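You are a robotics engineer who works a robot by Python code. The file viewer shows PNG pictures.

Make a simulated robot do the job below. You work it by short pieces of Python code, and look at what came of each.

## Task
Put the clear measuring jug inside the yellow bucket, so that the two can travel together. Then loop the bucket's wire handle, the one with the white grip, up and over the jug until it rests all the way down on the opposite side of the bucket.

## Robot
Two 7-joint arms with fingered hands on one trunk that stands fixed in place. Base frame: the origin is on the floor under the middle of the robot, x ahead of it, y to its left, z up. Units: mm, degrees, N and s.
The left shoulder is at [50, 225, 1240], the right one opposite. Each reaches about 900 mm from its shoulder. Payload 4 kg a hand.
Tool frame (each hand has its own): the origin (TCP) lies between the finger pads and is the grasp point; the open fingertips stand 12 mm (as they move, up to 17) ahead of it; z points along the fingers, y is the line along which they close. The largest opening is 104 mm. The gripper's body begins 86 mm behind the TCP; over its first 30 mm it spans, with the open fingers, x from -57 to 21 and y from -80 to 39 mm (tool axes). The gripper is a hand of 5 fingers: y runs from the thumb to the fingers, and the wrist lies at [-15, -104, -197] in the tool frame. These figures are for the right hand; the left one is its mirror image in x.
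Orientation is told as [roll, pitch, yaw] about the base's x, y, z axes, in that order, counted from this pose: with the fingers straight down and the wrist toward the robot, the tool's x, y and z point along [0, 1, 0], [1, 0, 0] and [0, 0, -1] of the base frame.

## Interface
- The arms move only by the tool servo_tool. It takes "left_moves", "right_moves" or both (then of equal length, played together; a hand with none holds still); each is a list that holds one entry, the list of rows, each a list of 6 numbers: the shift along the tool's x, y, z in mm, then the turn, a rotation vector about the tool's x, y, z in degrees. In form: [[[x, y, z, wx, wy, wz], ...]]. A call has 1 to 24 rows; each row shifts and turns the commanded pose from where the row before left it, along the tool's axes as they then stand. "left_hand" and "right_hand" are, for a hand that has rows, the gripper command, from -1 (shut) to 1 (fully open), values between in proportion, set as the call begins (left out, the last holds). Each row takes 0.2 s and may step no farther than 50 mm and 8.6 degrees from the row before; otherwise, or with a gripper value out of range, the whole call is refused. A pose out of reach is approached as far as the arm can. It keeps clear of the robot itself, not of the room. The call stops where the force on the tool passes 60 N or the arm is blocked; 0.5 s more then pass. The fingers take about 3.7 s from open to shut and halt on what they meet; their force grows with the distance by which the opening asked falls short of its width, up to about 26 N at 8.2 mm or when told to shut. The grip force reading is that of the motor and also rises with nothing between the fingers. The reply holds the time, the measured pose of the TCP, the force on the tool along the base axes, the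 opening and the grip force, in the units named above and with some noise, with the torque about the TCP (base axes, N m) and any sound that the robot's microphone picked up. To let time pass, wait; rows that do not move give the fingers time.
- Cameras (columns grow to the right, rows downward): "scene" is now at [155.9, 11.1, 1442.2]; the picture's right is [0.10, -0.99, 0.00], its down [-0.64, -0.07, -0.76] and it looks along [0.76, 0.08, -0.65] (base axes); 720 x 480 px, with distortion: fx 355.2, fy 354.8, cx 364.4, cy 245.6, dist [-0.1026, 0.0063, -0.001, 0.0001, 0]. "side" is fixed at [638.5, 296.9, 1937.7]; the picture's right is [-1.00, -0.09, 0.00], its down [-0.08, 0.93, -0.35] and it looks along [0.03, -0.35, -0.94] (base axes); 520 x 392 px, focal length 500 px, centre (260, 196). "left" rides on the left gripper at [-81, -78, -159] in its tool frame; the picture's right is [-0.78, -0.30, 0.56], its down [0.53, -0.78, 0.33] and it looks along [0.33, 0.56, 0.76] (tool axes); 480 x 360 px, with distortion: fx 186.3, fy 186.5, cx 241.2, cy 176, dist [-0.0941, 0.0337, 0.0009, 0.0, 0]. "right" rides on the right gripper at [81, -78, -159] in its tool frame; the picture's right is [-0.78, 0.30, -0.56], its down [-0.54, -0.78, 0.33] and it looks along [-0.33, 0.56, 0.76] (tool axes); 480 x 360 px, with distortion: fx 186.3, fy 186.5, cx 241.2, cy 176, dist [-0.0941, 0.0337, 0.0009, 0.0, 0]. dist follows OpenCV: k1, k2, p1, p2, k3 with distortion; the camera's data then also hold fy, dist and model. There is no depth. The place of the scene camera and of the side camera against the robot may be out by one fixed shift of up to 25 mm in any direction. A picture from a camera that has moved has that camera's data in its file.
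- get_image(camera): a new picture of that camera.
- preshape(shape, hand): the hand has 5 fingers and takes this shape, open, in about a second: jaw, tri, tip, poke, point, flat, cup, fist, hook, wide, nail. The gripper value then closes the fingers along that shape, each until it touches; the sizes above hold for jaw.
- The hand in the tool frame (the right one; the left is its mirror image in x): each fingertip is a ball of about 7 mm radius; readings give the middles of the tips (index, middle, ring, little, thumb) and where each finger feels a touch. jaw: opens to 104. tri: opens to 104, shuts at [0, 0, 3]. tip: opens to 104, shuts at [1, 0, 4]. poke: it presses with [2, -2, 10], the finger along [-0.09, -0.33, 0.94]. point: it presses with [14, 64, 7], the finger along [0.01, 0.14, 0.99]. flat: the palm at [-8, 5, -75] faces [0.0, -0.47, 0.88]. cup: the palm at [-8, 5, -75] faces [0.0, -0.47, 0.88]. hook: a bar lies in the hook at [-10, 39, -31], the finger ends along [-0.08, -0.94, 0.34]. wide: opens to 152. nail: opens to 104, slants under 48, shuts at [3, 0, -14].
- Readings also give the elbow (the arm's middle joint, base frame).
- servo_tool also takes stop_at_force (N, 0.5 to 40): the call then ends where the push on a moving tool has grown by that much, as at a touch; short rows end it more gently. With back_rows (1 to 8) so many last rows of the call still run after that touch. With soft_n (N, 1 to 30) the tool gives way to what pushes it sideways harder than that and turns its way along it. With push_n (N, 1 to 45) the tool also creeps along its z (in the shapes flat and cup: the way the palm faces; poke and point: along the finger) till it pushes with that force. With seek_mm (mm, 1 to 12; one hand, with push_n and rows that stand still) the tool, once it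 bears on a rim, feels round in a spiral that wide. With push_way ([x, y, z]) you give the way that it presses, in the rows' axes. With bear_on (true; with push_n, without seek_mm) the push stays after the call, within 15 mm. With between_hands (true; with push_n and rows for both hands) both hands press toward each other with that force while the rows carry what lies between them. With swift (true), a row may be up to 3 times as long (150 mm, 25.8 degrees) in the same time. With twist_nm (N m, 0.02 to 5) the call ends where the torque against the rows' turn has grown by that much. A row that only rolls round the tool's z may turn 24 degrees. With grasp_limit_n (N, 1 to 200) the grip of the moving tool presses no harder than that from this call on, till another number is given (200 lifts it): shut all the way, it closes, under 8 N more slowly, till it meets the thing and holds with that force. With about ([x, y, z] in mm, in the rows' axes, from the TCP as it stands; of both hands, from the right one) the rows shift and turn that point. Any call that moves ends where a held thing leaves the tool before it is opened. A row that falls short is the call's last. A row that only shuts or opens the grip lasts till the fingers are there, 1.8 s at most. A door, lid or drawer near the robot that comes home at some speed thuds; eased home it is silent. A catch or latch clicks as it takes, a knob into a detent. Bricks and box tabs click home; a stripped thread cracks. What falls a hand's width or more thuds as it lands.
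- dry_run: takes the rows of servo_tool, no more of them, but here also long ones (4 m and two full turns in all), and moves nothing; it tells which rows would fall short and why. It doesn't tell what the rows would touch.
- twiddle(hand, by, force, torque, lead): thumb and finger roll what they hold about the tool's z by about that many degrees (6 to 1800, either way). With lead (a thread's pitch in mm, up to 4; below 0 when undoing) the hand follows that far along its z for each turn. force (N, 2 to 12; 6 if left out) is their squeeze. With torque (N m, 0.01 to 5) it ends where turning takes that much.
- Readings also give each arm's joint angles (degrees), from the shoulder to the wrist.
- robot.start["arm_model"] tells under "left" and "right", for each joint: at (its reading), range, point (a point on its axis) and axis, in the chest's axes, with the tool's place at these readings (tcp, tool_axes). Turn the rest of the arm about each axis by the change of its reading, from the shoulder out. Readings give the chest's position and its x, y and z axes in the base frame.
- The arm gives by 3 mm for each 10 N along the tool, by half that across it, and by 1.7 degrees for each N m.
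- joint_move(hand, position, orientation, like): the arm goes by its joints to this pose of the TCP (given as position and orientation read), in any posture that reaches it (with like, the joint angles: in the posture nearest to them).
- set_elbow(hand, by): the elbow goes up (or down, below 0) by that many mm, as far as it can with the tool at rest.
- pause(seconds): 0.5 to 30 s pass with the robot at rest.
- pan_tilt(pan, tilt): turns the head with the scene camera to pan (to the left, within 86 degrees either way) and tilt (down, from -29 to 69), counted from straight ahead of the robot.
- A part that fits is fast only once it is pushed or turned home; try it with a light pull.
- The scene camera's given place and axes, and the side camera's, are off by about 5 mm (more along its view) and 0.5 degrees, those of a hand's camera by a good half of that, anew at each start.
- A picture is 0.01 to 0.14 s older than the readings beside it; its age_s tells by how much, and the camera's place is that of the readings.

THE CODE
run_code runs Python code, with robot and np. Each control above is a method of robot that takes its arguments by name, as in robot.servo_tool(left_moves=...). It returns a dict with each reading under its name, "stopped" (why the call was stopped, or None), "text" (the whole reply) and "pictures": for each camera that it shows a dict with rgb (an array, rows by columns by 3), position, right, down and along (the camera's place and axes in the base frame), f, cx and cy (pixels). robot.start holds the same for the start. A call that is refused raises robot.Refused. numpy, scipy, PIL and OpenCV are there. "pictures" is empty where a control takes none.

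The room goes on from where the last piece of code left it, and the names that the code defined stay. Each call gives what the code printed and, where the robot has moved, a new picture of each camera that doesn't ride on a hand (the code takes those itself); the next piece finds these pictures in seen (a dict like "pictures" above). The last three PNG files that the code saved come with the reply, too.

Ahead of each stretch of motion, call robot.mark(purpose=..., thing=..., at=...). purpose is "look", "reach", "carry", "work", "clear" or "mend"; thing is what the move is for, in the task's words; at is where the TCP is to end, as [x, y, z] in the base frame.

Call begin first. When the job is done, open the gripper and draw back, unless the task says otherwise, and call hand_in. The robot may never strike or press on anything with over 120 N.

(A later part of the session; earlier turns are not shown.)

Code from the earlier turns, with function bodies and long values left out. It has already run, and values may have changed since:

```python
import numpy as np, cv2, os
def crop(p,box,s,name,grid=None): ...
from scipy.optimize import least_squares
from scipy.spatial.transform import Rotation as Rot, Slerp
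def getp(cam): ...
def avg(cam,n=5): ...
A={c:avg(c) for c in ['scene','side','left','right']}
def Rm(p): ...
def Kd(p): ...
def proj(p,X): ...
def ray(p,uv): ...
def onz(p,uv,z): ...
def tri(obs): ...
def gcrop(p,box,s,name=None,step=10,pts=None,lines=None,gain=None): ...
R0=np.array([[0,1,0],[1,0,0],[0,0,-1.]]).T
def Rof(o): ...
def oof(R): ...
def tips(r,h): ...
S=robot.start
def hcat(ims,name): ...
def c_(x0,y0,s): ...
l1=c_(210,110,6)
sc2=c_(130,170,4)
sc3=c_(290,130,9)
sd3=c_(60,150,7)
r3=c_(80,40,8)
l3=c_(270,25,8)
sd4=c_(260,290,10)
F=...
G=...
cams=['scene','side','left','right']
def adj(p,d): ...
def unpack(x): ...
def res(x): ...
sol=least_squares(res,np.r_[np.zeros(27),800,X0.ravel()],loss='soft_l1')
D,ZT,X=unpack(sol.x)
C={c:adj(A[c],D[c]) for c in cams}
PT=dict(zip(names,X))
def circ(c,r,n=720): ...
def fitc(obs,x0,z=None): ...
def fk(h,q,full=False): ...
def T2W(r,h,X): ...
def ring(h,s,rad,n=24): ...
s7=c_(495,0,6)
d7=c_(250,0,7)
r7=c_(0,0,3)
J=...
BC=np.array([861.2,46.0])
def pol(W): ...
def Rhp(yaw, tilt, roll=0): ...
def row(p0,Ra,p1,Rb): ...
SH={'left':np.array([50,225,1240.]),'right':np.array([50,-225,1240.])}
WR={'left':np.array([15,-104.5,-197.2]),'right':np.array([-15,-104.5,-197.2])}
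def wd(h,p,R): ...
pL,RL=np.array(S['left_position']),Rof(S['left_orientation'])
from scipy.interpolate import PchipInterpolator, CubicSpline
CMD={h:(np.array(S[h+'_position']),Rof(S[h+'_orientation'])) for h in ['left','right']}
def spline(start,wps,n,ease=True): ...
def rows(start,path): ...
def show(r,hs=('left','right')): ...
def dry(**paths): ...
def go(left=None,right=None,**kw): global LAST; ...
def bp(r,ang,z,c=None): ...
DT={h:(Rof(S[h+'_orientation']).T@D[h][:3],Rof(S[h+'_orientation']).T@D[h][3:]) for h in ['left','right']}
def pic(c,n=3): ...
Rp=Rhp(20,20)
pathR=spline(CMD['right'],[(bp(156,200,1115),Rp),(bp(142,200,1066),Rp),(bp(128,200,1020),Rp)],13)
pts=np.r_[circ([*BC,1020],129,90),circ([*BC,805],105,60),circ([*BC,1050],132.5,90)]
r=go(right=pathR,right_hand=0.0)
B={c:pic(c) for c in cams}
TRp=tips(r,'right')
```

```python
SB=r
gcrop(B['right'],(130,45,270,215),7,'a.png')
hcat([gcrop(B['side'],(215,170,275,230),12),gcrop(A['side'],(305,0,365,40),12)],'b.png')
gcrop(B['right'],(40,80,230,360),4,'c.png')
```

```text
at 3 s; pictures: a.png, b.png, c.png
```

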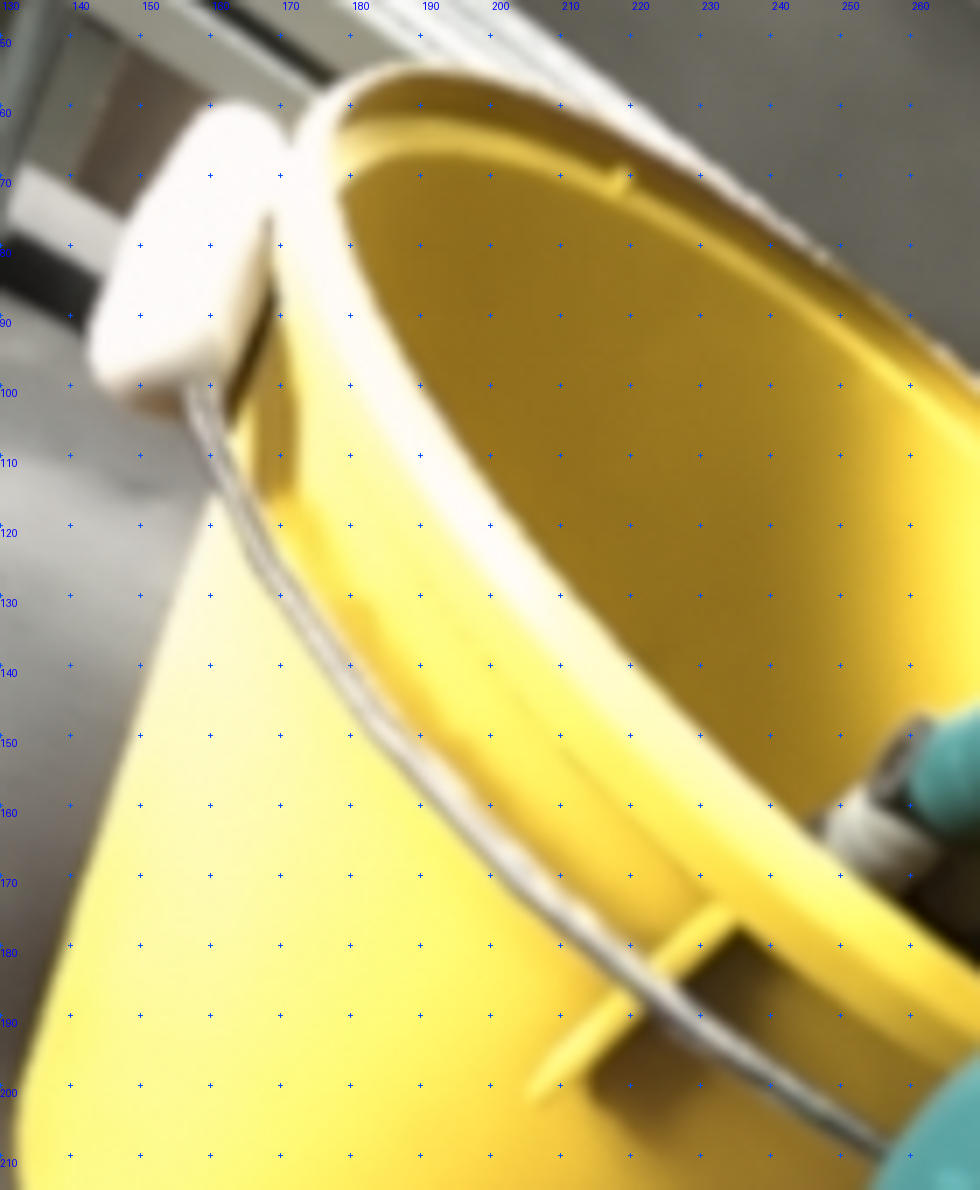

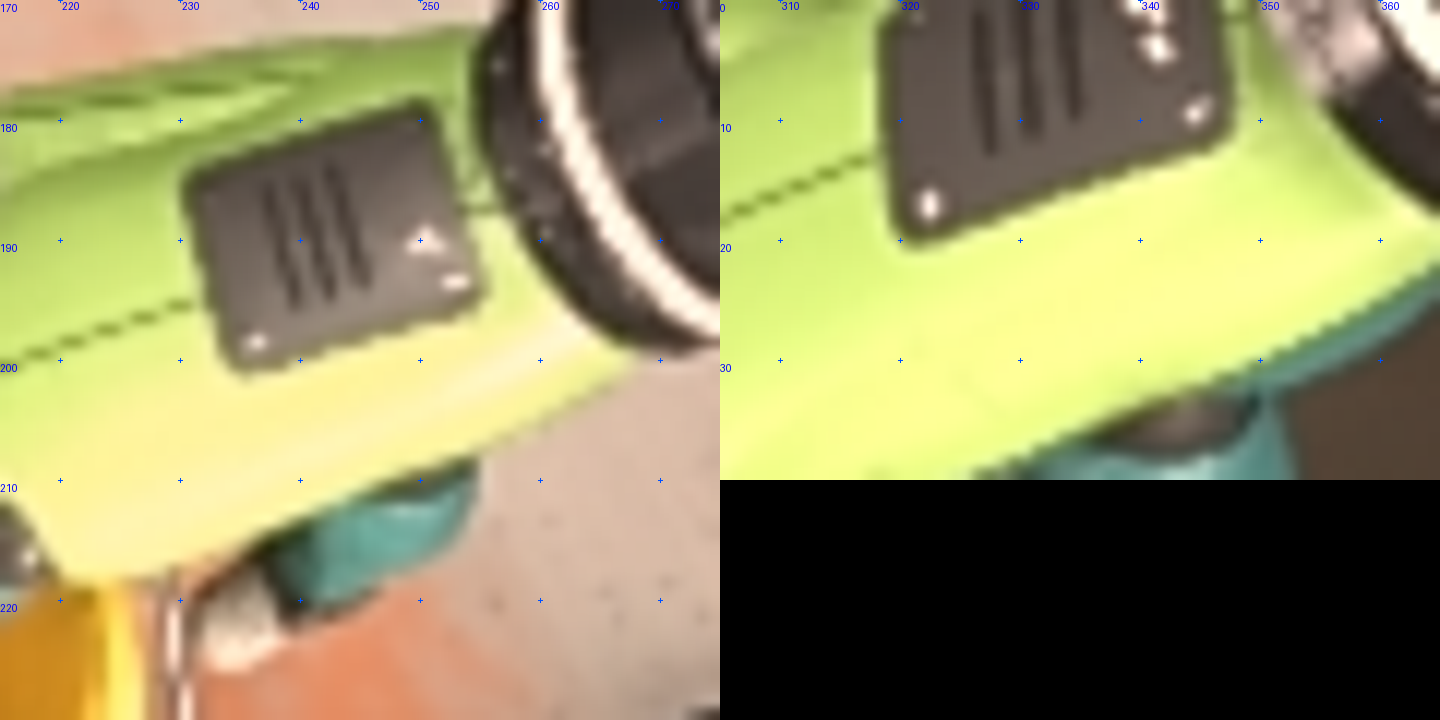

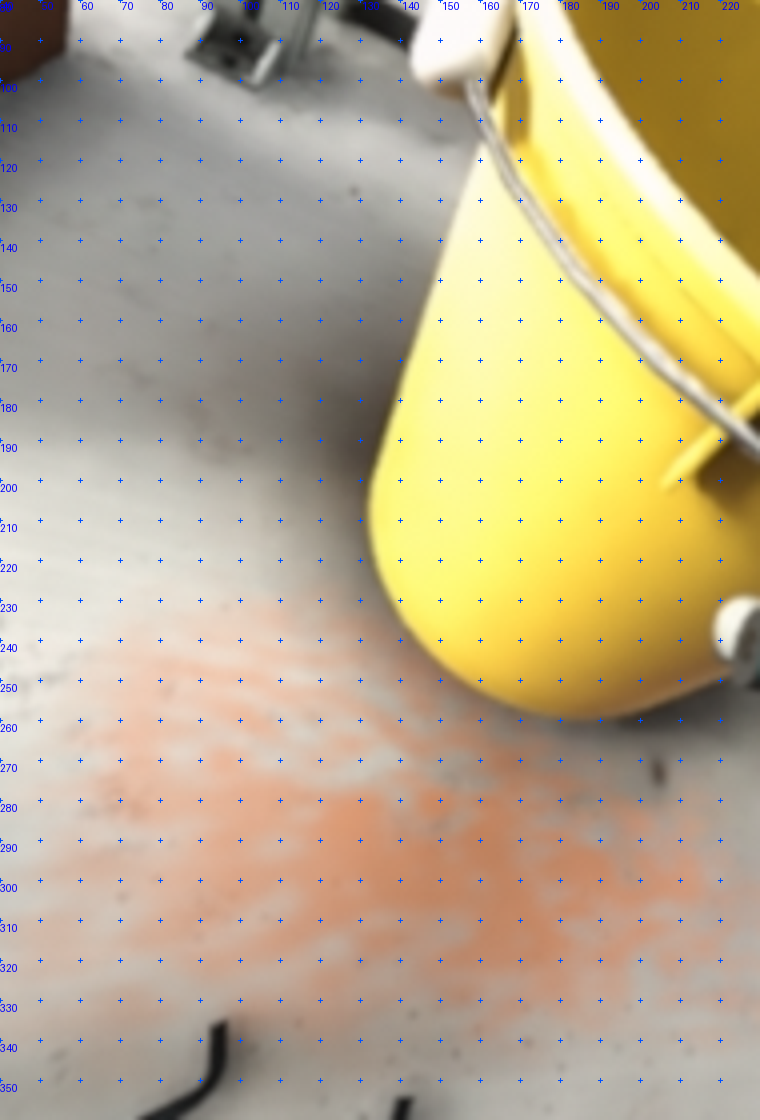

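```python
A['rB']=avg('right',2)
rb1=c_(130,45,7); rb2=c_(40,80,4); sb=c_(215,170,12); sa=c_(245,0,12)
F['spot2'][1]['rB']=rb2(658,772);F['k2a'][1]['rB']=rb2(219,1024);F['k1a'][1]['rB']=rb2(405,1099);F['b_br'][1]['rB']=rb2(68,54)
F['mark2'][1]['rB']=rb1(626,180)
F['spot4']=(0,{'scene':sc2(632,261),'rB':rb2(354,191)})
F['ribB']=(None,{'scene':sc3(773,850),'right':r3(412,788),'left':l3(833,802),'rB':rb1(528,1100)})
F['gripN'][1]['rB']=rb1(160,375)
HF=[[(S,'side',sa(929,204)),(SB,'side',sb(256,342))],[(S,'side',sa(1195,112)),(SB,'side',sb(455,281))],[(S,'side',sa(991,156)),(SB,'side',sb(297,311))],[(S,'side',sa(1075,122)),(SB,'side',sb(366,290))]]
G2=G+[('scene',TRp[4],(290+414/4,110+484/4),1.),('side',TRp[4],sb(238,632),1.),('left',TRp[4],(280+675/6,20+605/6),1.)]
names=list(F)
X0=np.array([tri([(A[c],uv) for c,uv in F[n][1].items()])[0] for n in names])
H0=np.tile([0,-5,-125.],(len(HF),1))
def mk(x):
    D,zt,X=unpack(x[:28+3*len(names)]); C={c:adj(A[c],D[c]) for c in cams}
    e=x[28+3*len(names):]; M=Rm(A['rB']).T@Rm(A['right'])
    C['rB']=adj(A['rB'],np.r_[M@D['right'][:3],M@D['right'][3:]]+e[:6])
    return D,zt,X,C,e[:6],e[6:].reshape(-1,3)
def res2(x):
    D,zt,X,C,e,H=mk(x); r=list(e[:3]/.3)+list(e[3:]/.1)
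    for i,c in enumerate(cams):
        k=1 if i<2 else .55
        r+=list(x[6*i:6*i+3]/(4*k))+list(x[6*i+3:6*i+6]/(.4*k))
    r+=list(x[24:27]/14)
    for n,Xi in zip(names,X):
        for c,uv in F[n][1].items(): r+=list((proj(C[c],Xi)[0]-uv)/(.9 if n[:3] in('gri','piv','rib','mar') else .35))
        if F[n][0] is not None: r.append((Xi[2]-zt-F[n][0])/.7)
    for c,Xi,uv,s in G2: r+=list((proj(C[c],Xi)[0]-uv)/s)
    for Hi,o in zip(H,HF):
        for st,c,uv in o: r+=list((proj(C[c],T2W(st,'right',Hi))[0]-uv)/.4)
    return np.array(r)
sol2=least_squares(res2,np.r_[sol.x[:28],X0.ravel(),np.zeros(6),H0.ravel()],loss='soft_l1',max_nfev=40)
PTold=dict(PT)
D,ZT,X,C,e,H=mk(sol2.x); PT=dict(zip(names,X))
print(sol2.cost,len(sol2.fun),D,ZT,e)
for n in names: print(n,PT[n],PT[n]-PTold.get(n,PT[n]),{c:np.round(proj(C[c],PT[n])[0]-uv,1).tolist() for c,uv in F[n][1].items()})
cov=np.linalg.inv(sol2.jac.T@sol2.jac); sd=np.sqrt(np.diag(cov)); print(sd[27],sd[28:28+3*len(names)].reshape(-1,3)[-5:])
BR=fitc([(C['side'],[sd3(*a) for a in [(85,640),(140,880),(330,1062),(570,1122),(800,1080),(1000,950),(1120,770),(1155,580),(1110,380)]]),
(C['scene'],[sc3(*a) for a in [(186,360),(240,490),(400,580),(600,628),(800,637),(1000,607),(1200,535),(600,97),(750,85),(300,190)]]),
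(C['left'],[l3(*a) for a in [(160,600),(220,745),(400,808),(600,795),(800,720),(950,600)]]),
(C['rB'],[rb1(*a) for a in [(315,130),(310,230),(370,390),(490,560),(640,730),(800,870)]]),
(C['right'],[r3(*a) for a in [(163,300),(210,480),(350,645),(550,755),(750,792),(950,760),(250,120),(450,65)]])],[850,50,1070,135])
BB=fitc([(C['side'],[sd3(*a) for a in [(470,820),(520,665),(640,550),(800,508),(950,545),(1060,660),(520,990),(620,1080)]]),
(C['right'],[r3(*a) for a in [(400,628),(500,607),(600,625),(700,690),(750,755)]]),
(C['left'],[l3(*a) for a in [(450,770),(520,707),(600,677),(690,665),(790,685)]])],[850,50,810,95])
JR=fitc([(C['side'],[sd4(*a) for a in [(295,470),(315,340),(385,215),(480,148),(590,130),(690,148),(895,550),(850,650),(760,715),(600,748),(410,690),(330,600)]]),
(C['scene'],[sc2(*a) for a in [(464,595),(490,530),(530,497),(620,472),(680,482),(720,515),(735,560),(480,655)]]),
(C['left'],[l1(*a) for a in [(729,670),(770,590),(870,551),(970,580),(1030,660),(760,770),(830,817),(900,829)]])],[540,180,950,58])
```

```text
567.361761029308 247 {'scene': array([ -0.99, -14.63,  -2.54,  -0.16,   0.01,  -0.36]), 'side': array([  0.42, -12.95,  -1.11,  -0.11,   0.23,   0.17]), 'left': array([-3.41, -0.45, -1.19,  0.07,  0.02,  0.03]), 'right': array([-1.46, -3.08, -1.27,  0.19,  0.08, -0.27])} 806.4405865090546 [ 0.   -0.03 -0.04 -0.08 -0.    0.19]
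cornerR [ 715.1  -307.27  806.32] [-2.38  2.45  5.01] {'scene': [0.0, -0.2], 'side': [-0.0, -0.1], 'right': [-0.3, 0.1]}
spot1 [ 726.51 -249.14  806.32] [-2.49  2.01  5.02] {'scene': [0.0, -0.1], 'side': [0.1, 0.0], 'right': [-0.0, -0.0]}
spot2 [789.44 -68.58 806.31] [-2.61  1.08  4.91] {'scene': [-0.2, -0.2], 'right': [-0.0, 0.1], 'left': [-0.2, 0.1], 'rB': [0.3, 0.3]}
spot3 [597.5  159.42 806.59] [-1.68 -1.13  4.97] {'scene': [0.1, 0.3], 'side': [-0.1, -0.1], 'right': [-0.0, -0.2], 'left': [-0.1, 0.1]}
k1a [646.3  -52.63 808.75] [-2.28  0.23  5.07] {'scene': [0.3, 0.3], 'side': [-0.0, 0.1], 'right': [-0.1, 0.1], 'left': [0.1, 0.0], 'rB': [-0.0, -0.2]}
k1b [575.48  24.5  808.27] [-1.48 -0.21  4.95] {'scene': [-0.1, -0.2], 'side': [0.1, 0.0], 'right': [0.1, 0.1], 'left': [0.1, 0.1]}
k2a [632.22   8.88 808.53] [-2.5  -0.15  5.12] {'scene': [0.1, 0.2], 'side': [0.1, -0.1], 'right': [-0.5, 0.1], 'left': [0.3, 0.1], 'rB': [0.0, -0.3]}
k2b [581.07  27.61 808.41] [-1.54 -0.23  4.94] {'scene': [0.1, -0.0], 'side': [0.0, 0.1], 'right': [-0.1, 0.1], 'left': [-0.0, -0.2]}
cornerL [280.44 357.3  806.4 ] [ 0.18 -3.26  4.94] {'scene': [-0.3, -0.0], 'left': [0.5, -0.3]}
b_tl [ 579.16  382.33 1015.49] [-1.44 -1.94  2.31] {'scene': [0.1, -0.0], 'left': [-0.1, 0.2]}
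b_tr [ 637.7   286.03 1018.28] [-1.67 -1.47  2.44] {'scene': [0.1, -0.0], 'left': [-0.1, 0.1]}
b_bl [580.22 381.56 806.51] [-1.88 -2.74  4.97] {'scene': [0.1, 0.1], 'left': [-0.2, -0.0]}
b_br [715.55 311.23 806.26] [71.88 21.7   4.83] {'scene': [0.1, -24.6], 'left': [-13.4, -15.4], 'right': [20.9, -18.8], 'rB': [-50.6, 48.2]}
b_fl [ 779.6   511.09 1018.14] [-3.24 -3.01  3.43] {'scene': [0.2, -0.0], 'left': [-0.2, 0.3]}
hole1 [ 623.31  381.31 1019.08] [-1.68 -1.93  2.44] {'scene': [-0.1, 0.0], 'left': [0.1, -0.1]}
hole2 [ 656.81  328.79 1018.48] [-1.83 -1.68  2.54] {'scene': [-0.1, 0.0], 'left': [0.1, -0.1]}
spoutmark [ 941.89  -64.55 1058.47] [-3.36  0.38  2.79] {'scene': [0.1, -0.1], 'side': [0.0, 0.5], 'right': [0.7, -0.0], 'left': [0.2, 0.1]}
mark2 [ 908.    169.07 1061.7 ] [-3.8  -0.73  3.86] {'scene': [0.1, 0.1], 'side': [-0.0, 0.0], 'right': [-0.8, -0.7], 'left': [0.1, -0.3], 'rB': [0.2, 0.5]}
mark3 [ 805.02  -77.56 1063.23] [-2.39  0.5   2.83] {'side': [0.1, -0.3], 'left': [-0.2, 0.1]}
gripN [ 737.05  135.87 1044.21] [-0.36 -1.8  -0.62] {'scene': [-0.3, 0.0], 'side': [-0.8, -0.5], 'right': [1.1, 2.0], 'left': [0.3, 0.5], 'rB': [-0.4, -0.6]}
gripF [ 804.76  187.91 1045.2 ] [-2.35 -1.16  2.66] {'scene': [-0.4, -0.0], 'side': [0.1, 0.1], 'right': [0.2, 0.0], 'left': [0.4, -0.2]}
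pivN [ 742.75  -41.85 1051.86] [-1.79 -0.06  2.19] {'scene': [-0.0, -0.1], 'side': [-0.1, -0.1], 'right': [0.0, -0.2], 'left': [0.2, 0.4]}
spot4 [916.35 289.41 806.62] [0. 0. 0.] {'scene': [-0.4, 0.4], 'rB': [0.3, 0.0]}
ribB [ 726.19   29.41 1008.84] [0. 0. 0.] {'scene': [-0.7, -0.0], 'right': [-0.5, -0.0], 'left': [-0.7, -0.4], 'rB': [0.3, 0.6]}
2.1314639769906645 [[2.03 1.29 2.04]
 [1.98 1.33 2.47]
 [1.88 1.27 2.46]
 [2.91 2.09 2.25]
 [3.32 1.25 3.45]]
[ 858.43   45.81 1068.67  138.15] [-1.1  0.2 -0.4 -0.7 -0.1  0.8  0.6 -1.1 -2.8 -2.3  1.1  1.   0.8  0.3 -1.6 -0.   1.7  5.   0.3 -1.2  2.7 -1.  -1.   0.5 -0.4  0.6  1.3  2.3  1.
  0.1 -2.4 -1.9 -0.5  0.9  0.2 -1.1  1.3 -0.4 -1.2  0. ]
[858.37  45.35 815.53 100.36] [ 0.4 -0.6 -0.6 -0.7  0.2  0.3  0.1  0.3 -1.5 -0.4 -0.  -1.8 -1.   2.   3.1  0.3  0.4  0.9  0. ]
[529.11 180.85 952.03  58.33] [ 0.7 -1.1 -0.5  0.1 -0.6 -0.6  0.   1.1 -0.9 -2.   1.3  2.1 -0.8 -0.4 -0.   1.1  2.5  1.9  1.7  2.6 -1.4 -3.1 -2.  -0.2 -0.4  1.   0.1 -0.2  0. ]
at 3 s; pictures: none, as the robot has not moved
```

```python
del F['b_br'][1]['rB']; del F['gripN'][1]['rB']
x0=sol2.x.copy(); i=names.index('b_br'); x0[28+3*i:31+3*i]=PTold['b_br']
sol2=least_squares(res2,x0,loss='soft_l1',max_nfev=40)
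D,ZT,X,C,e,H=mk(sol2.x); PT=dict(zip(names,X))
print(sol2.cost,len(sol2.fun),D,ZT,e)
for n in ['gripN','gripF','pivN','spoutmark','mark2','mark3','ribB']: print(n,PT[n])
BR=fitc([(C['side'],[sd3(*a) for a in [(85,640),(140,880),(330,1062),(570,1122),(800,1080),(1000,950),(1120,770),(1155,580),(1110,380)]]),
(C['scene'],[sc3(*a) for a in [(186,360),(240,490),(400,580),(600,628),(800,637),(1000,607),(1200,535),(600,97),(750,85),(300,190)]]),
(C['left'],[l3(*a) for a in [(160,600),(220,745),(400,808),(600,795),(800,720),(950,600)]]),
(C['rB'],[rb1(*a) for a in [(315,130),(310,230),(370,390),(490,560),(640,730),(800,870)]]),
(C['right'],[r3(*a) for a in [(163,300),(210,480),(350,645),(550,755),(750,792),(950,760),(250,120),(450,65)]])],[850,50,1070,135])
JR=fitc([(C['side'],[sd4(*a) for a in [(295,470),(315,340),(385,215),(480,148),(590,130),(690,148),(895,550),(850,650),(760,715),(600,748),(410,690),(330,600)]]),
(C['scene'],[sc2(*a) for a in [(464,595),(490,530),(530,497),(620,472),(680,482),(720,515),(735,560),(480,655)]]),
(C['left'],[l1(*a) for a in [(729,670),(770,590),(870,551),(970,580),(1030,660),(760,770),(830,817),(900,829)]])],[540,180,950,58])
BC=BR[:2].copy(); BC0=BC.copy(); print(pol(np.array(SB['right_position'])))
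pg=bp(127.3,200.4,1020)-np.array([0.6,-0.8,0])
if np.linalg.norm(pg-CMD['right'][0])<5:
    r=go(right=[(pg,Rp)]*7,right_hand=-1,grasp_limit_n=18)
    B2={c:pic(c) for c in cams}
    gcrop(B2['right'],(100,30,400,300),4,'a.png',step=0,pts=np.r_[tips(r,'right'),circ(BR[:3],BR[3],120)])
    gcrop(B2['left'],(280,20,480,170),6,'c.png',pts=np.r_[tips(r,'right'),circ(BR[:3],BR[3],120)],step=0)
```

```text
23.000551233205847 243 {'scene': array([ -0.96, -14.76,  -2.12,  -0.19,   0.06,  -0.34]), 'side': array([ -0.44, -12.85,  -1.27,  -0.12,   0.19,   0.21]), 'left': array([-3.43, -0.38, -1.51,  0.03,  0.04,  0.06]), 'right': array([-1.24, -3.  , -1.91,  0.13,  0.1 , -0.19])} 805.5593787709136 [ 0.06 -0.06 -0.04 -0.02 -0.04 -0.06]
gripN [ 735.53  136.6  1046.62]
gripF [ 804.65  187.85 1044.54]
pivN [ 742.75  -41.97 1051.51]
spoutmark [ 942.15  -64.65 1057.91]
mark2 [ 908.26  168.72 1061.13]
mark3 [ 805.17  -77.67 1062.79]
ribB [ 726.04   29.08 1008.85]
[ 858.46   45.58 1068.39  138.19] [-1.   0.3 -0.2 -0.4  0.1  1.   0.7 -1.1 -2.8 -2.1  1.3  1.1  0.8  0.3 -1.7 -0.1  1.3  4.5  0.1 -1.1  3.  -0.7 -0.8  0.5 -0.4 -0.2  0.6  1.8  0.7
 -0.1 -2.6 -1.6 -0.   1.4  0.6 -1.   1.1 -0.6 -1.9  0. ]
[528.99 180.64 951.67  58.35] [ 0.7 -1.1 -0.5  0.1 -0.5 -0.6  0.   1.  -1.  -2.   1.3  2.1 -0.7 -0.4 -0.1  1.   2.5  1.8  1.7  2.7 -1.4 -3.2 -2.1 -0.2 -0.4  1.   0.1 -0.1  0. ]
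[[ 125.    200.79 1020.6 ]]
right err [0.95 0.2  1.8 ] [-0.12  0.06 -0.13]
t 5.0 stopped None
   right_position: [739.5, 2.2, 1021.8]
   right_orientation: [-0.1, -19.9, 19.9]
   right_ft_force: [0.4, 0.4, 0.8]
   right_mean force: [0.02, 0.13, 0.14]
   right_torque: [-0.01, 0.01, 0.0]
   right_finger_gap: 9.8
   right_grip_force: 3.2
   right_shape: jaw
   right_fingertips: [[6.1, 4.8, 3.6], [-10.5, 8.2, 4.0], [-28.0, 9.4, 0.7], [-43.4, 18.7, -11.9], [-0.4, -22.6, 3.5]]
   right_touch: [[6.5, -1.6, 3.6], -, [-27.9, 3.7, 0.0], -, [0.9, -14.8, 5.1]]
   right_joint angles: [80.3, 20.0, -85.9, 74.9, 38.8, -45.4, 53.2]
   right_elbow: [381.3, -324.6, 1183.0]
   right joints allow a turn about the tool's z of: [100.0, -20.0]
at 5 s; pictures: scene, side, a.png, c.png
```

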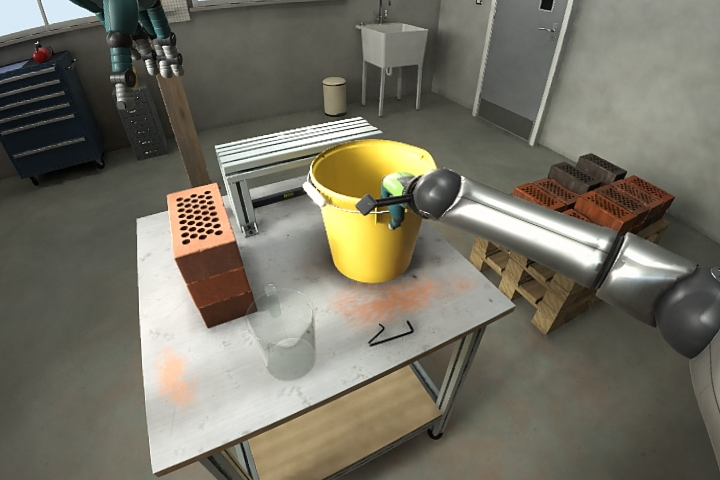

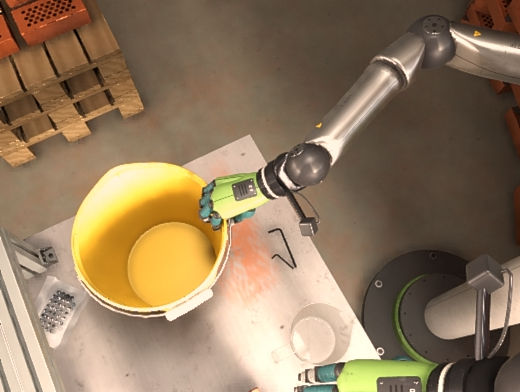

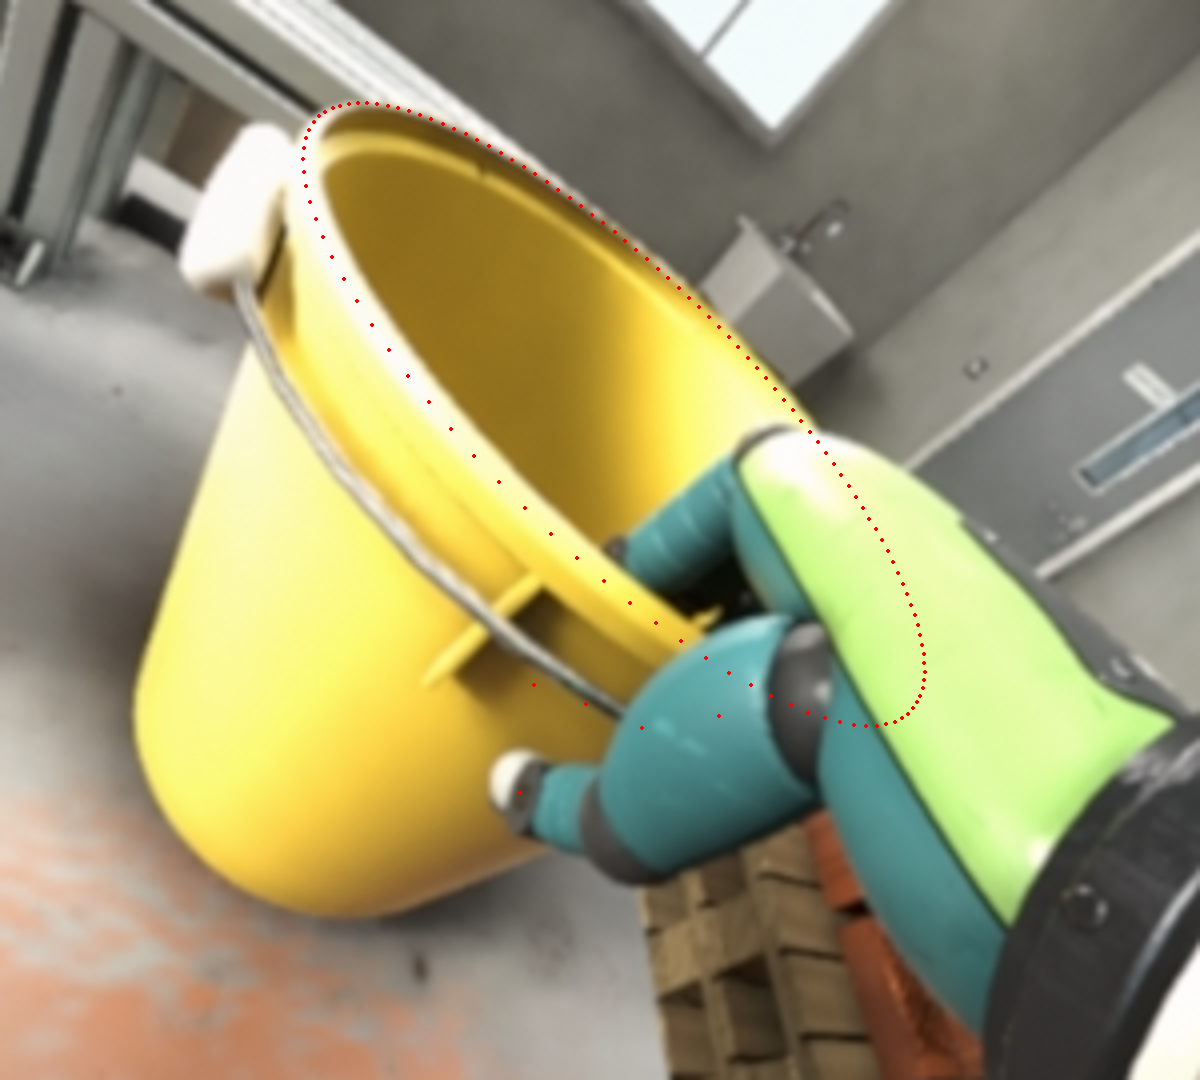

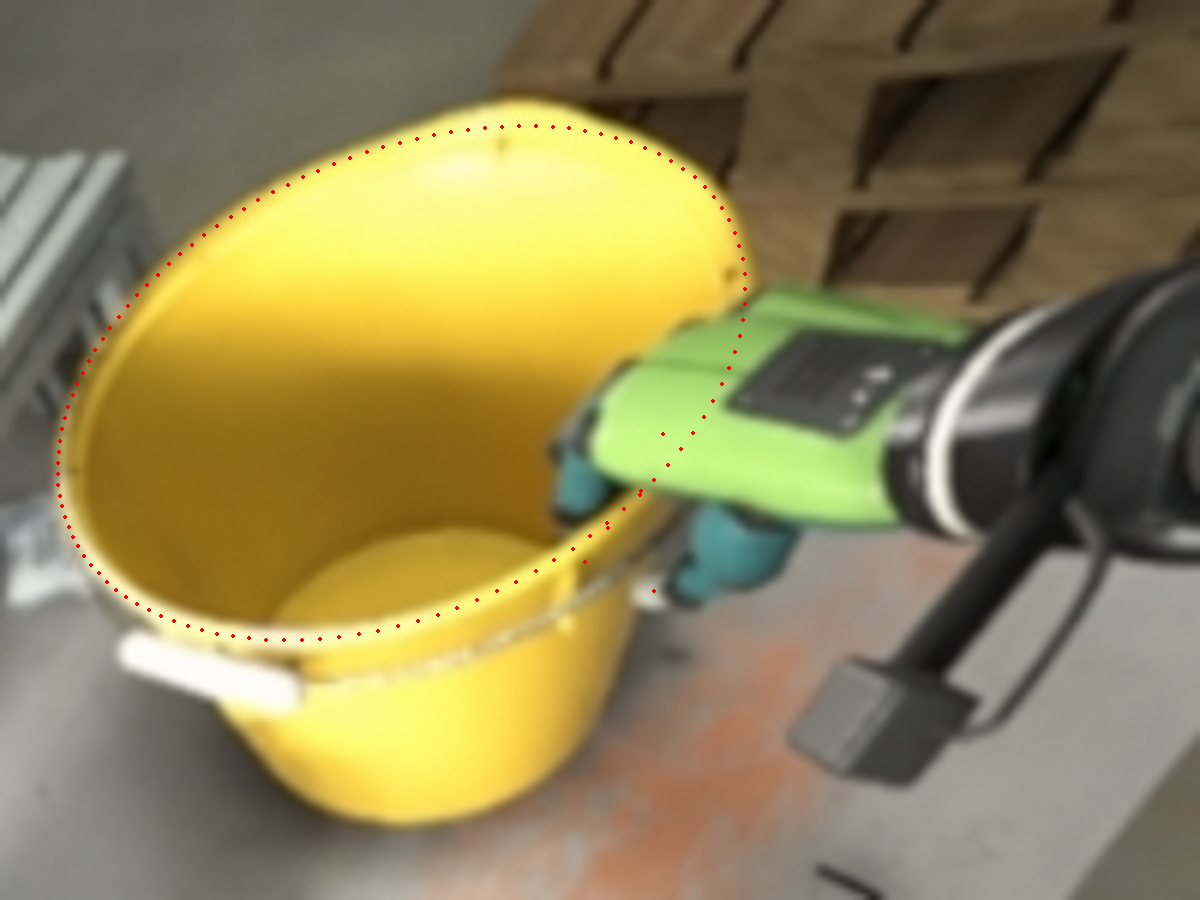

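```python
r=robot.get_image(camera='side'); show(r,('right',))
hcat([gcrop(B2['side'],(60,150,240,330),7,pts=np.r_[circ(BR[:3],BR[3],90),[PT[n] for n in ['gripN','gripF','spoutmark','mark2','mark3']],circ([*BC,814.5],100.4,60)])],'a.png')
```

```text
t None stopped None
   taken
at 5 s; pictures: a.png
```

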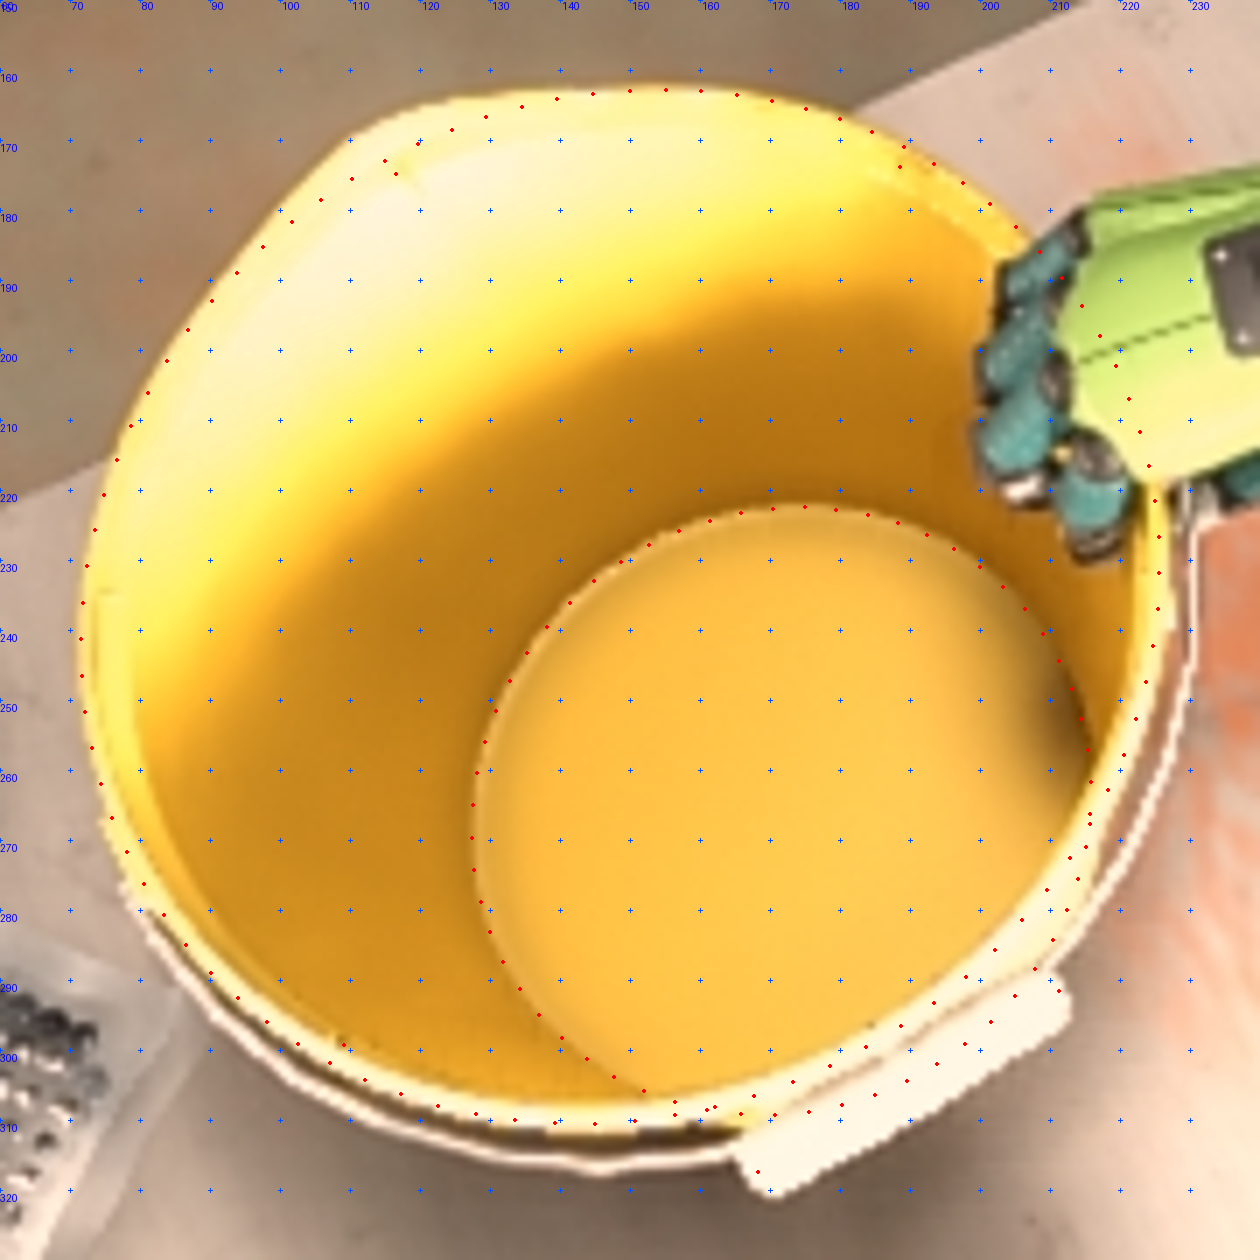

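```python
p0,Ra=CMD['right']; c3=np.array([*BC,p0[2]]); n=8
path=[]
for t in np.arange(1,n+1)/n:
    s=(1-np.cos(np.pi*t))/2; M=Rot.from_euler('z',-7*s,degrees=True).as_matrix()
    path.append((c3+s*np.array([-40,-1,0])+M@(p0-c3)+[0,0,min(1,3*t)*0.7],M@Ra))
robot.mark(purpose="work",thing="yellow bucket (slide it a little nearer, into reach)",at=[round(float(v)) for v in path[-1][0]])
r=go(right=path)
B3={c:pic(c) for c in cams}
c1=BC+[-40,-1]
pts=np.r_[circ([*c1,BR[2]],BR[3],90),circ([*c1,814.5],100.4,60)]
gcrop(B3['side'],(80,150,260,330),7,'a.png',pts=pts)
gcrop(B3['scene'],(290,130,460,310),6,'b.png',pts=np.r_[circ([*c1,BR[2]],BR[3],90),circ([*c1,809],104.3,60)])
gcrop(B3['right'],(100,30,400,300),4,'c.png',step=0,pts=pts)
```

```text
right err [ 2.47 -0.24  2.1 ] [-0.16  0.27 -0.13]
t 6.9 stopped None
   right_position: [696.6, 15.7, 1022.8]
   right_orientation: [-0.1, -19.7, 12.9]
   right_ft_force: [1.1, -1.1, 1.1]
   right_torque: [0.01, 0.08, -0.14]
   right_finger_gap: 5.2
   right_grip_force: 18.4
   right_shape: jaw
   right_fingertips: [[7.7, 5.8, 4.3], [-10.9, 4.6, 3.2], [-27.2, 4.7, 0.3], [-42.8, 14.2, -11.5], [1.7, -17.9, 2.4]]
   right_touch: [[9.8, 1.8, 3.7], [-10.0, 0.2, 2.0], [-26.5, -0.1, -2.1], -, [1.5, -13.6, 4.3]]
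   right_joint angles: [78.1, 19.9, -84.4, 85.1, 28.8, -59.0, 66.2]
   right_elbow: [378.7, -326.8, 1174.9]
   right joints allow a turn about the tool's z of: [110.0, -40.0]
at 7 s; pictures: scene, side, a.png, b.png, c.png
```

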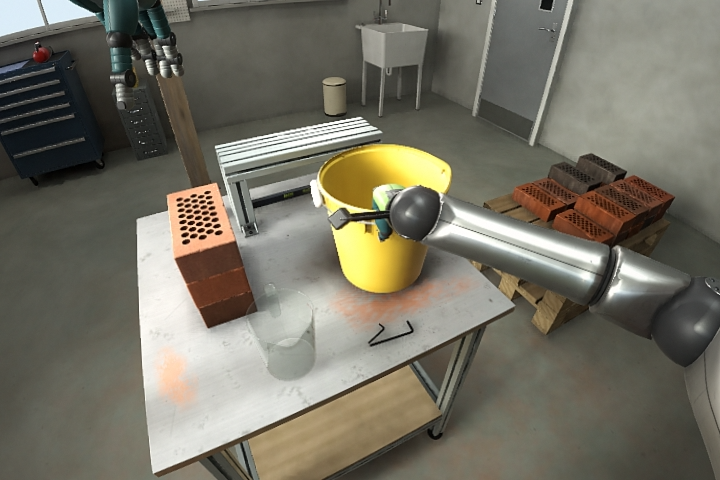

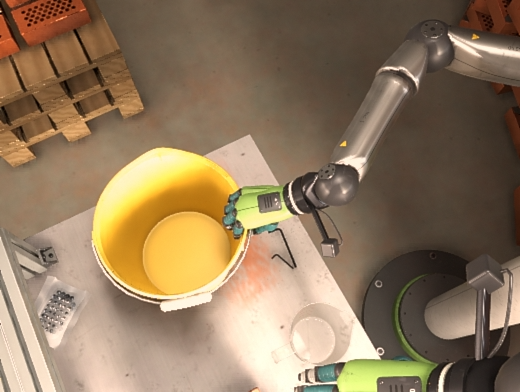

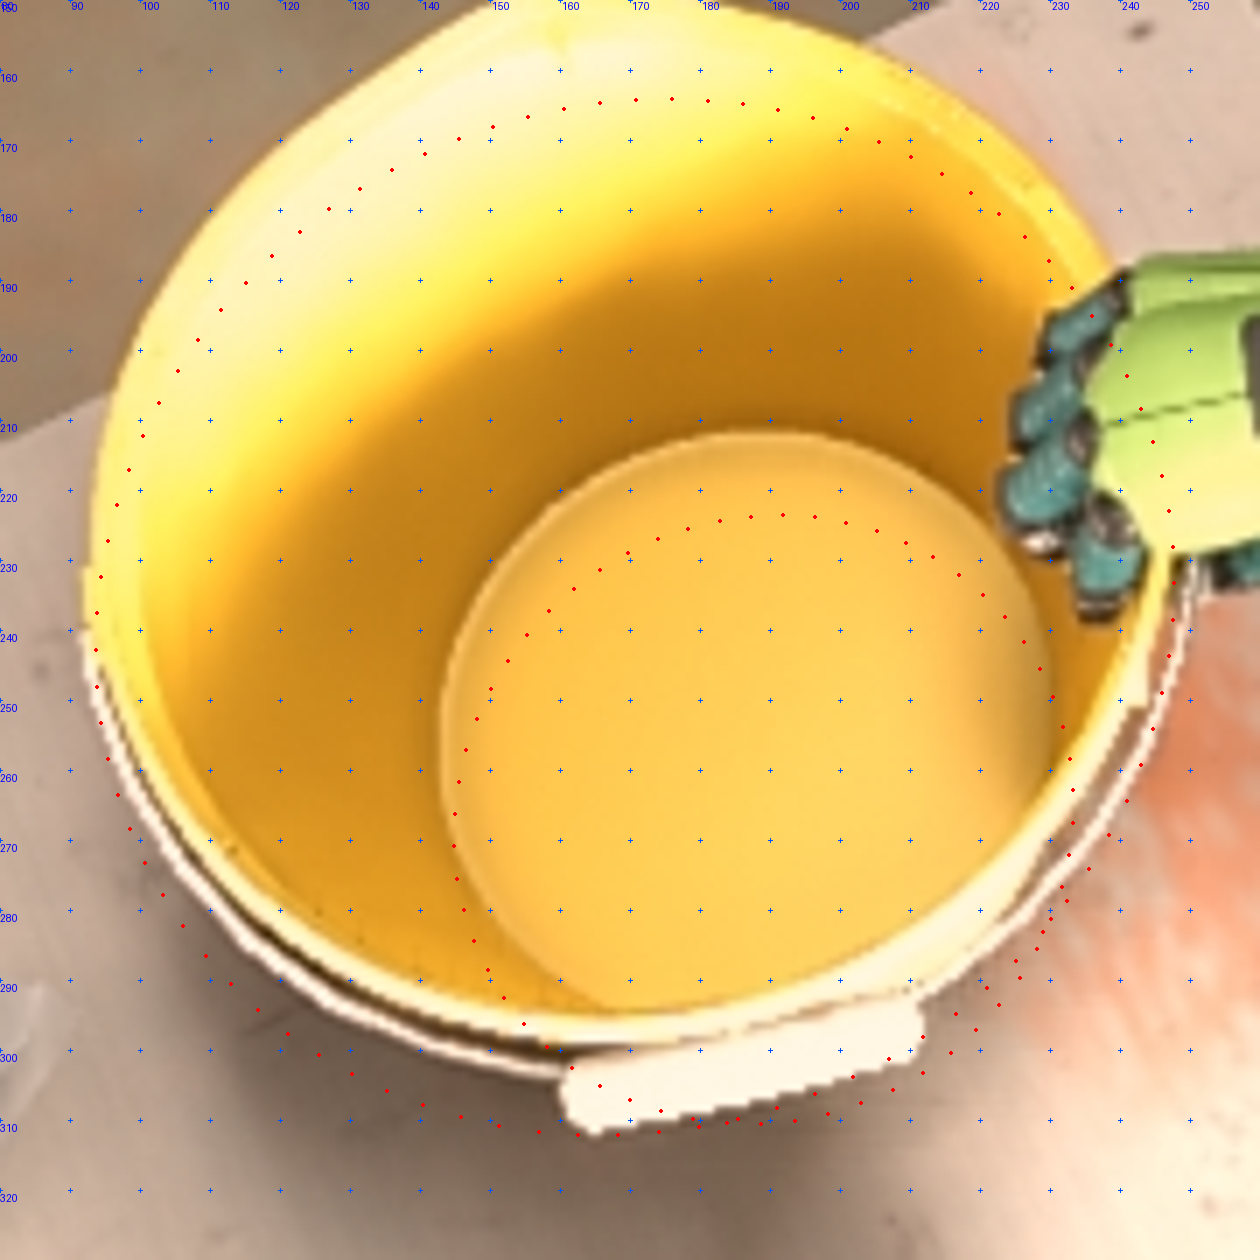

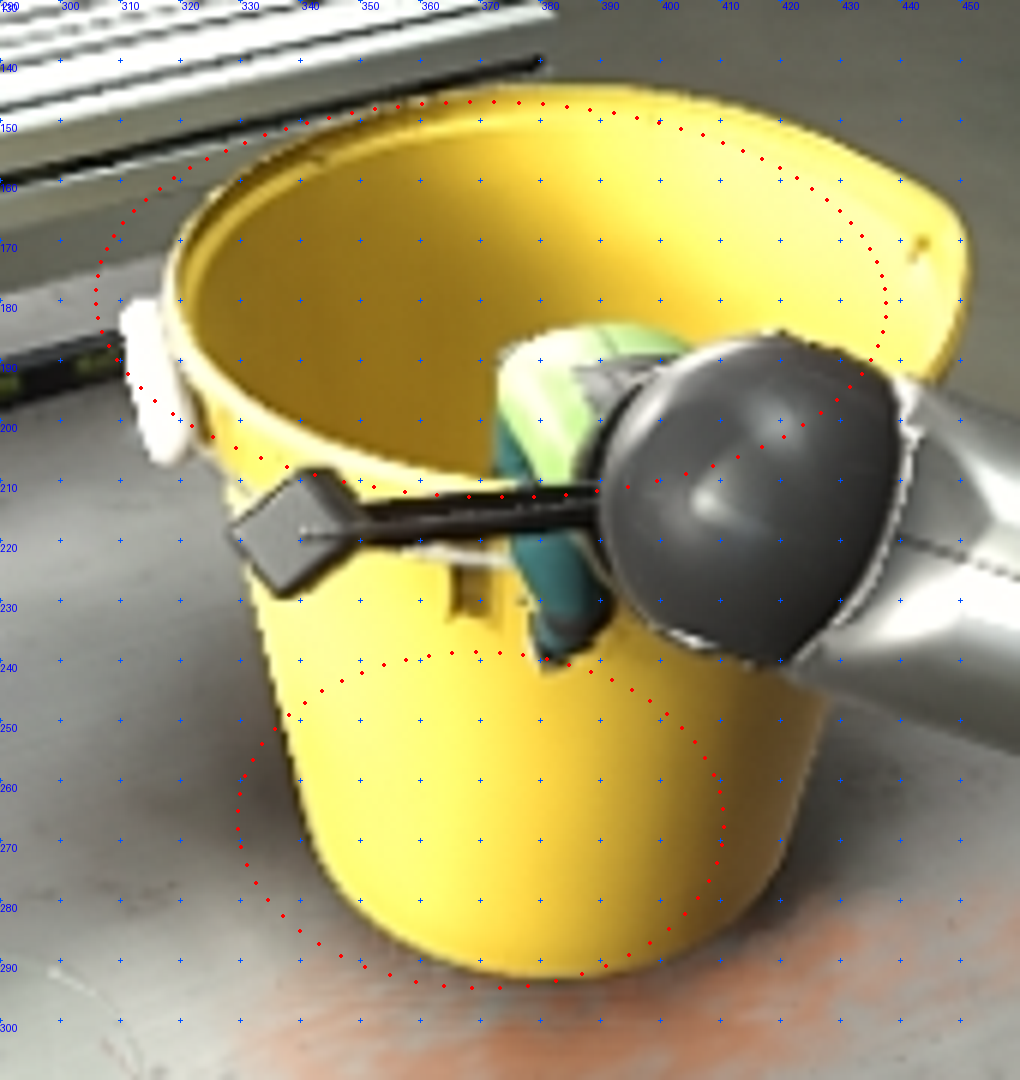

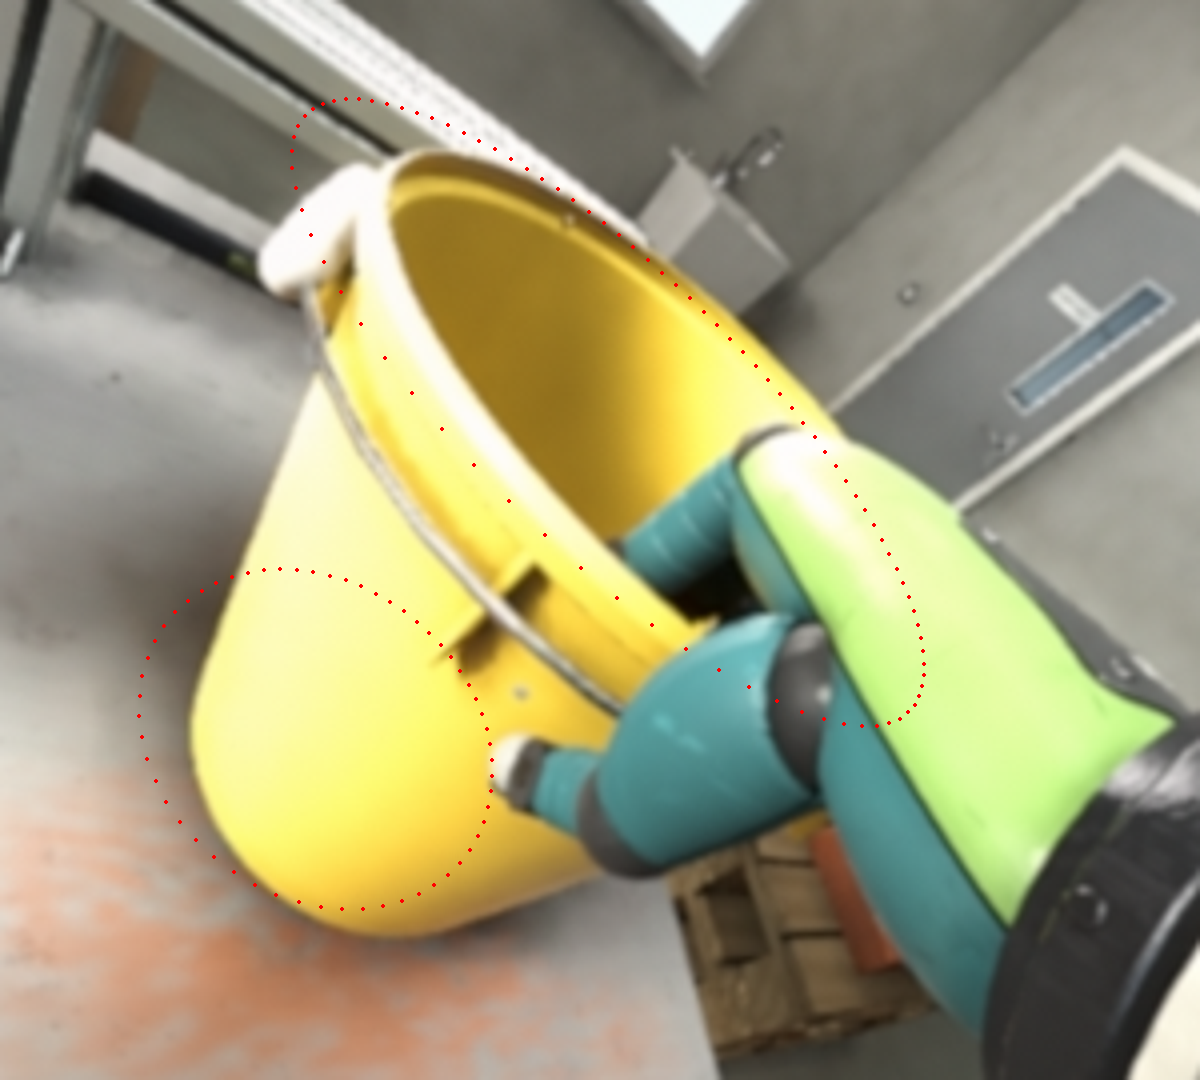

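```python
d8=c_(80,150,7); s8=c_(290,130,6); r8=c_(100,30,4)
b1=fitc([(B3['side'],[d8(*a) for a in [(95,640),(170,830),(350,970),(600,1028),(850,990),(1030,870),(1130,700),(140,340),(300,125),(1000,130)]])],[820,20,1068,138],z=BR[2])
b2=fitc([(B3['side'],[d8(*a) for a in [(439,730),(490,580),(610,470),(770,430),(900,460),(1010,560),(1050,680),(490,910),(590,995)]])],[820,20,814,100],z=814.5)
g=onz(B3['side'],[d8(919,1022),d8(565,1107)],1045.6); print(g,np.degrees(np.arctan2(*(g[1]-g[0])[1::-1])))
print(tri([(B3['side'],d8(556,35)),(B3['scene'],s8(922,244))]),tri([(B3['side'],d8(232,849)),(B3['scene'],s8(320,158)),(B3['right'],r8(575,221))]))
print('moved',np.linalg.norm(b1[:2]-BC0),np.linalg.norm(b2[:2]-BC0),'from left shoulder',np.linalg.norm(BC0-[50,225]),np.linalg.norm(b2[:2]-[50,225]))
```

```text
[ 823.18   19.92 1068.39  140.64] [ 0.2  0.8 -2.7 -3.4  1.2  3.  -0.2 -0.6  2.5 -1.4  0. ]
[828.21  15.52 814.5  100.76] [ 0.2 -0.4 -0.5  0.1  0.8  0.3 -0.8  0.4 -0.1  0. ]
[[ 734.59  144.09 1045.6 ]
 [ 820.13  173.43 1045.6 ]] 18.932178651592995
(array([ 866.44, -111.08, 1062.94]), [array([0. , 0.2]), array([ 0.2, -0.1])]) (array([ 910.08,  118.7 , 1064.63]), [array([ 0.1, -1. ]), array([-0. , -0.6]), array([-1.2,  0.1])])
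moved 43.62861814911184 42.645089169899464 from left shoulder 828.1326689705193 805.9111930018017
at 7 s; pictures: none, as the robot has not moved
```

```python
p0,Ra=CMD['right']
path=spline(CMD['right'],[(p0+[-7,0,0],Rot.from_euler('z',11,degrees=True).as_matrix()@Ra)],5)
robot.mark(purpose="work",thing="yellow bucket (slide it a little nearer, into reach)",at=[round(float(v)) for v in path[-1][0]])
r=go(right=path)
B4={c:pic(c) for c in cams}
c1=np.array([821,22])
pts=np.r_[circ([*c1,BR[2]],BR[3],90),circ([*c1,814.5],100.4,60)]
gcrop(B4['side'],(80,140,260,320),7,'a.png',pts=pts)
gcrop(B4['left'],(280,20,480,170),6,'c.png',pts=np.r_[tips(r,'right')],step=0)
```

```text
right err [ 0.17 -0.44  0.6 ] [-0.05 -0.13 -0.33]
t 8.4 stopped None
   right_position: [687.3, 15.5, 1021.3]
   right_orientation: [-0.1, -20.1, 23.7]
   right_ft_force: [1.0, -0.2, 0.5]
   right_torque: [-0.02, 0.12, -0.03]
   right_finger_gap: 4.2
   right_grip_force: 17.9
   right_shape: jaw
   right_fingertips: [[6.9, 5.0, 5.6], [-11.1, 6.1, 3.8], [-27.5, 5.9, 0.4], [-41.5, 12.3, -12.4], [1.1, -18.3, 3.1]]
   right_touch: [[9.0, 2.2, 4.0], [-10.7, 1.1, 3.4], [-27.2, 1.6, -1.1], -, [1.1, -13.2, 4.7]]
   right_joint angles: [79.3, 24.0, -86.1, 86.9, 35.5, -48.5, 56.9]
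   right_elbow: [372.3, -349.7, 1180.0]
   right joints allow a turn about the tool's z of: [140.0, -30.0]
at 8 s; pictures: scene, side, a.png, c.png
```

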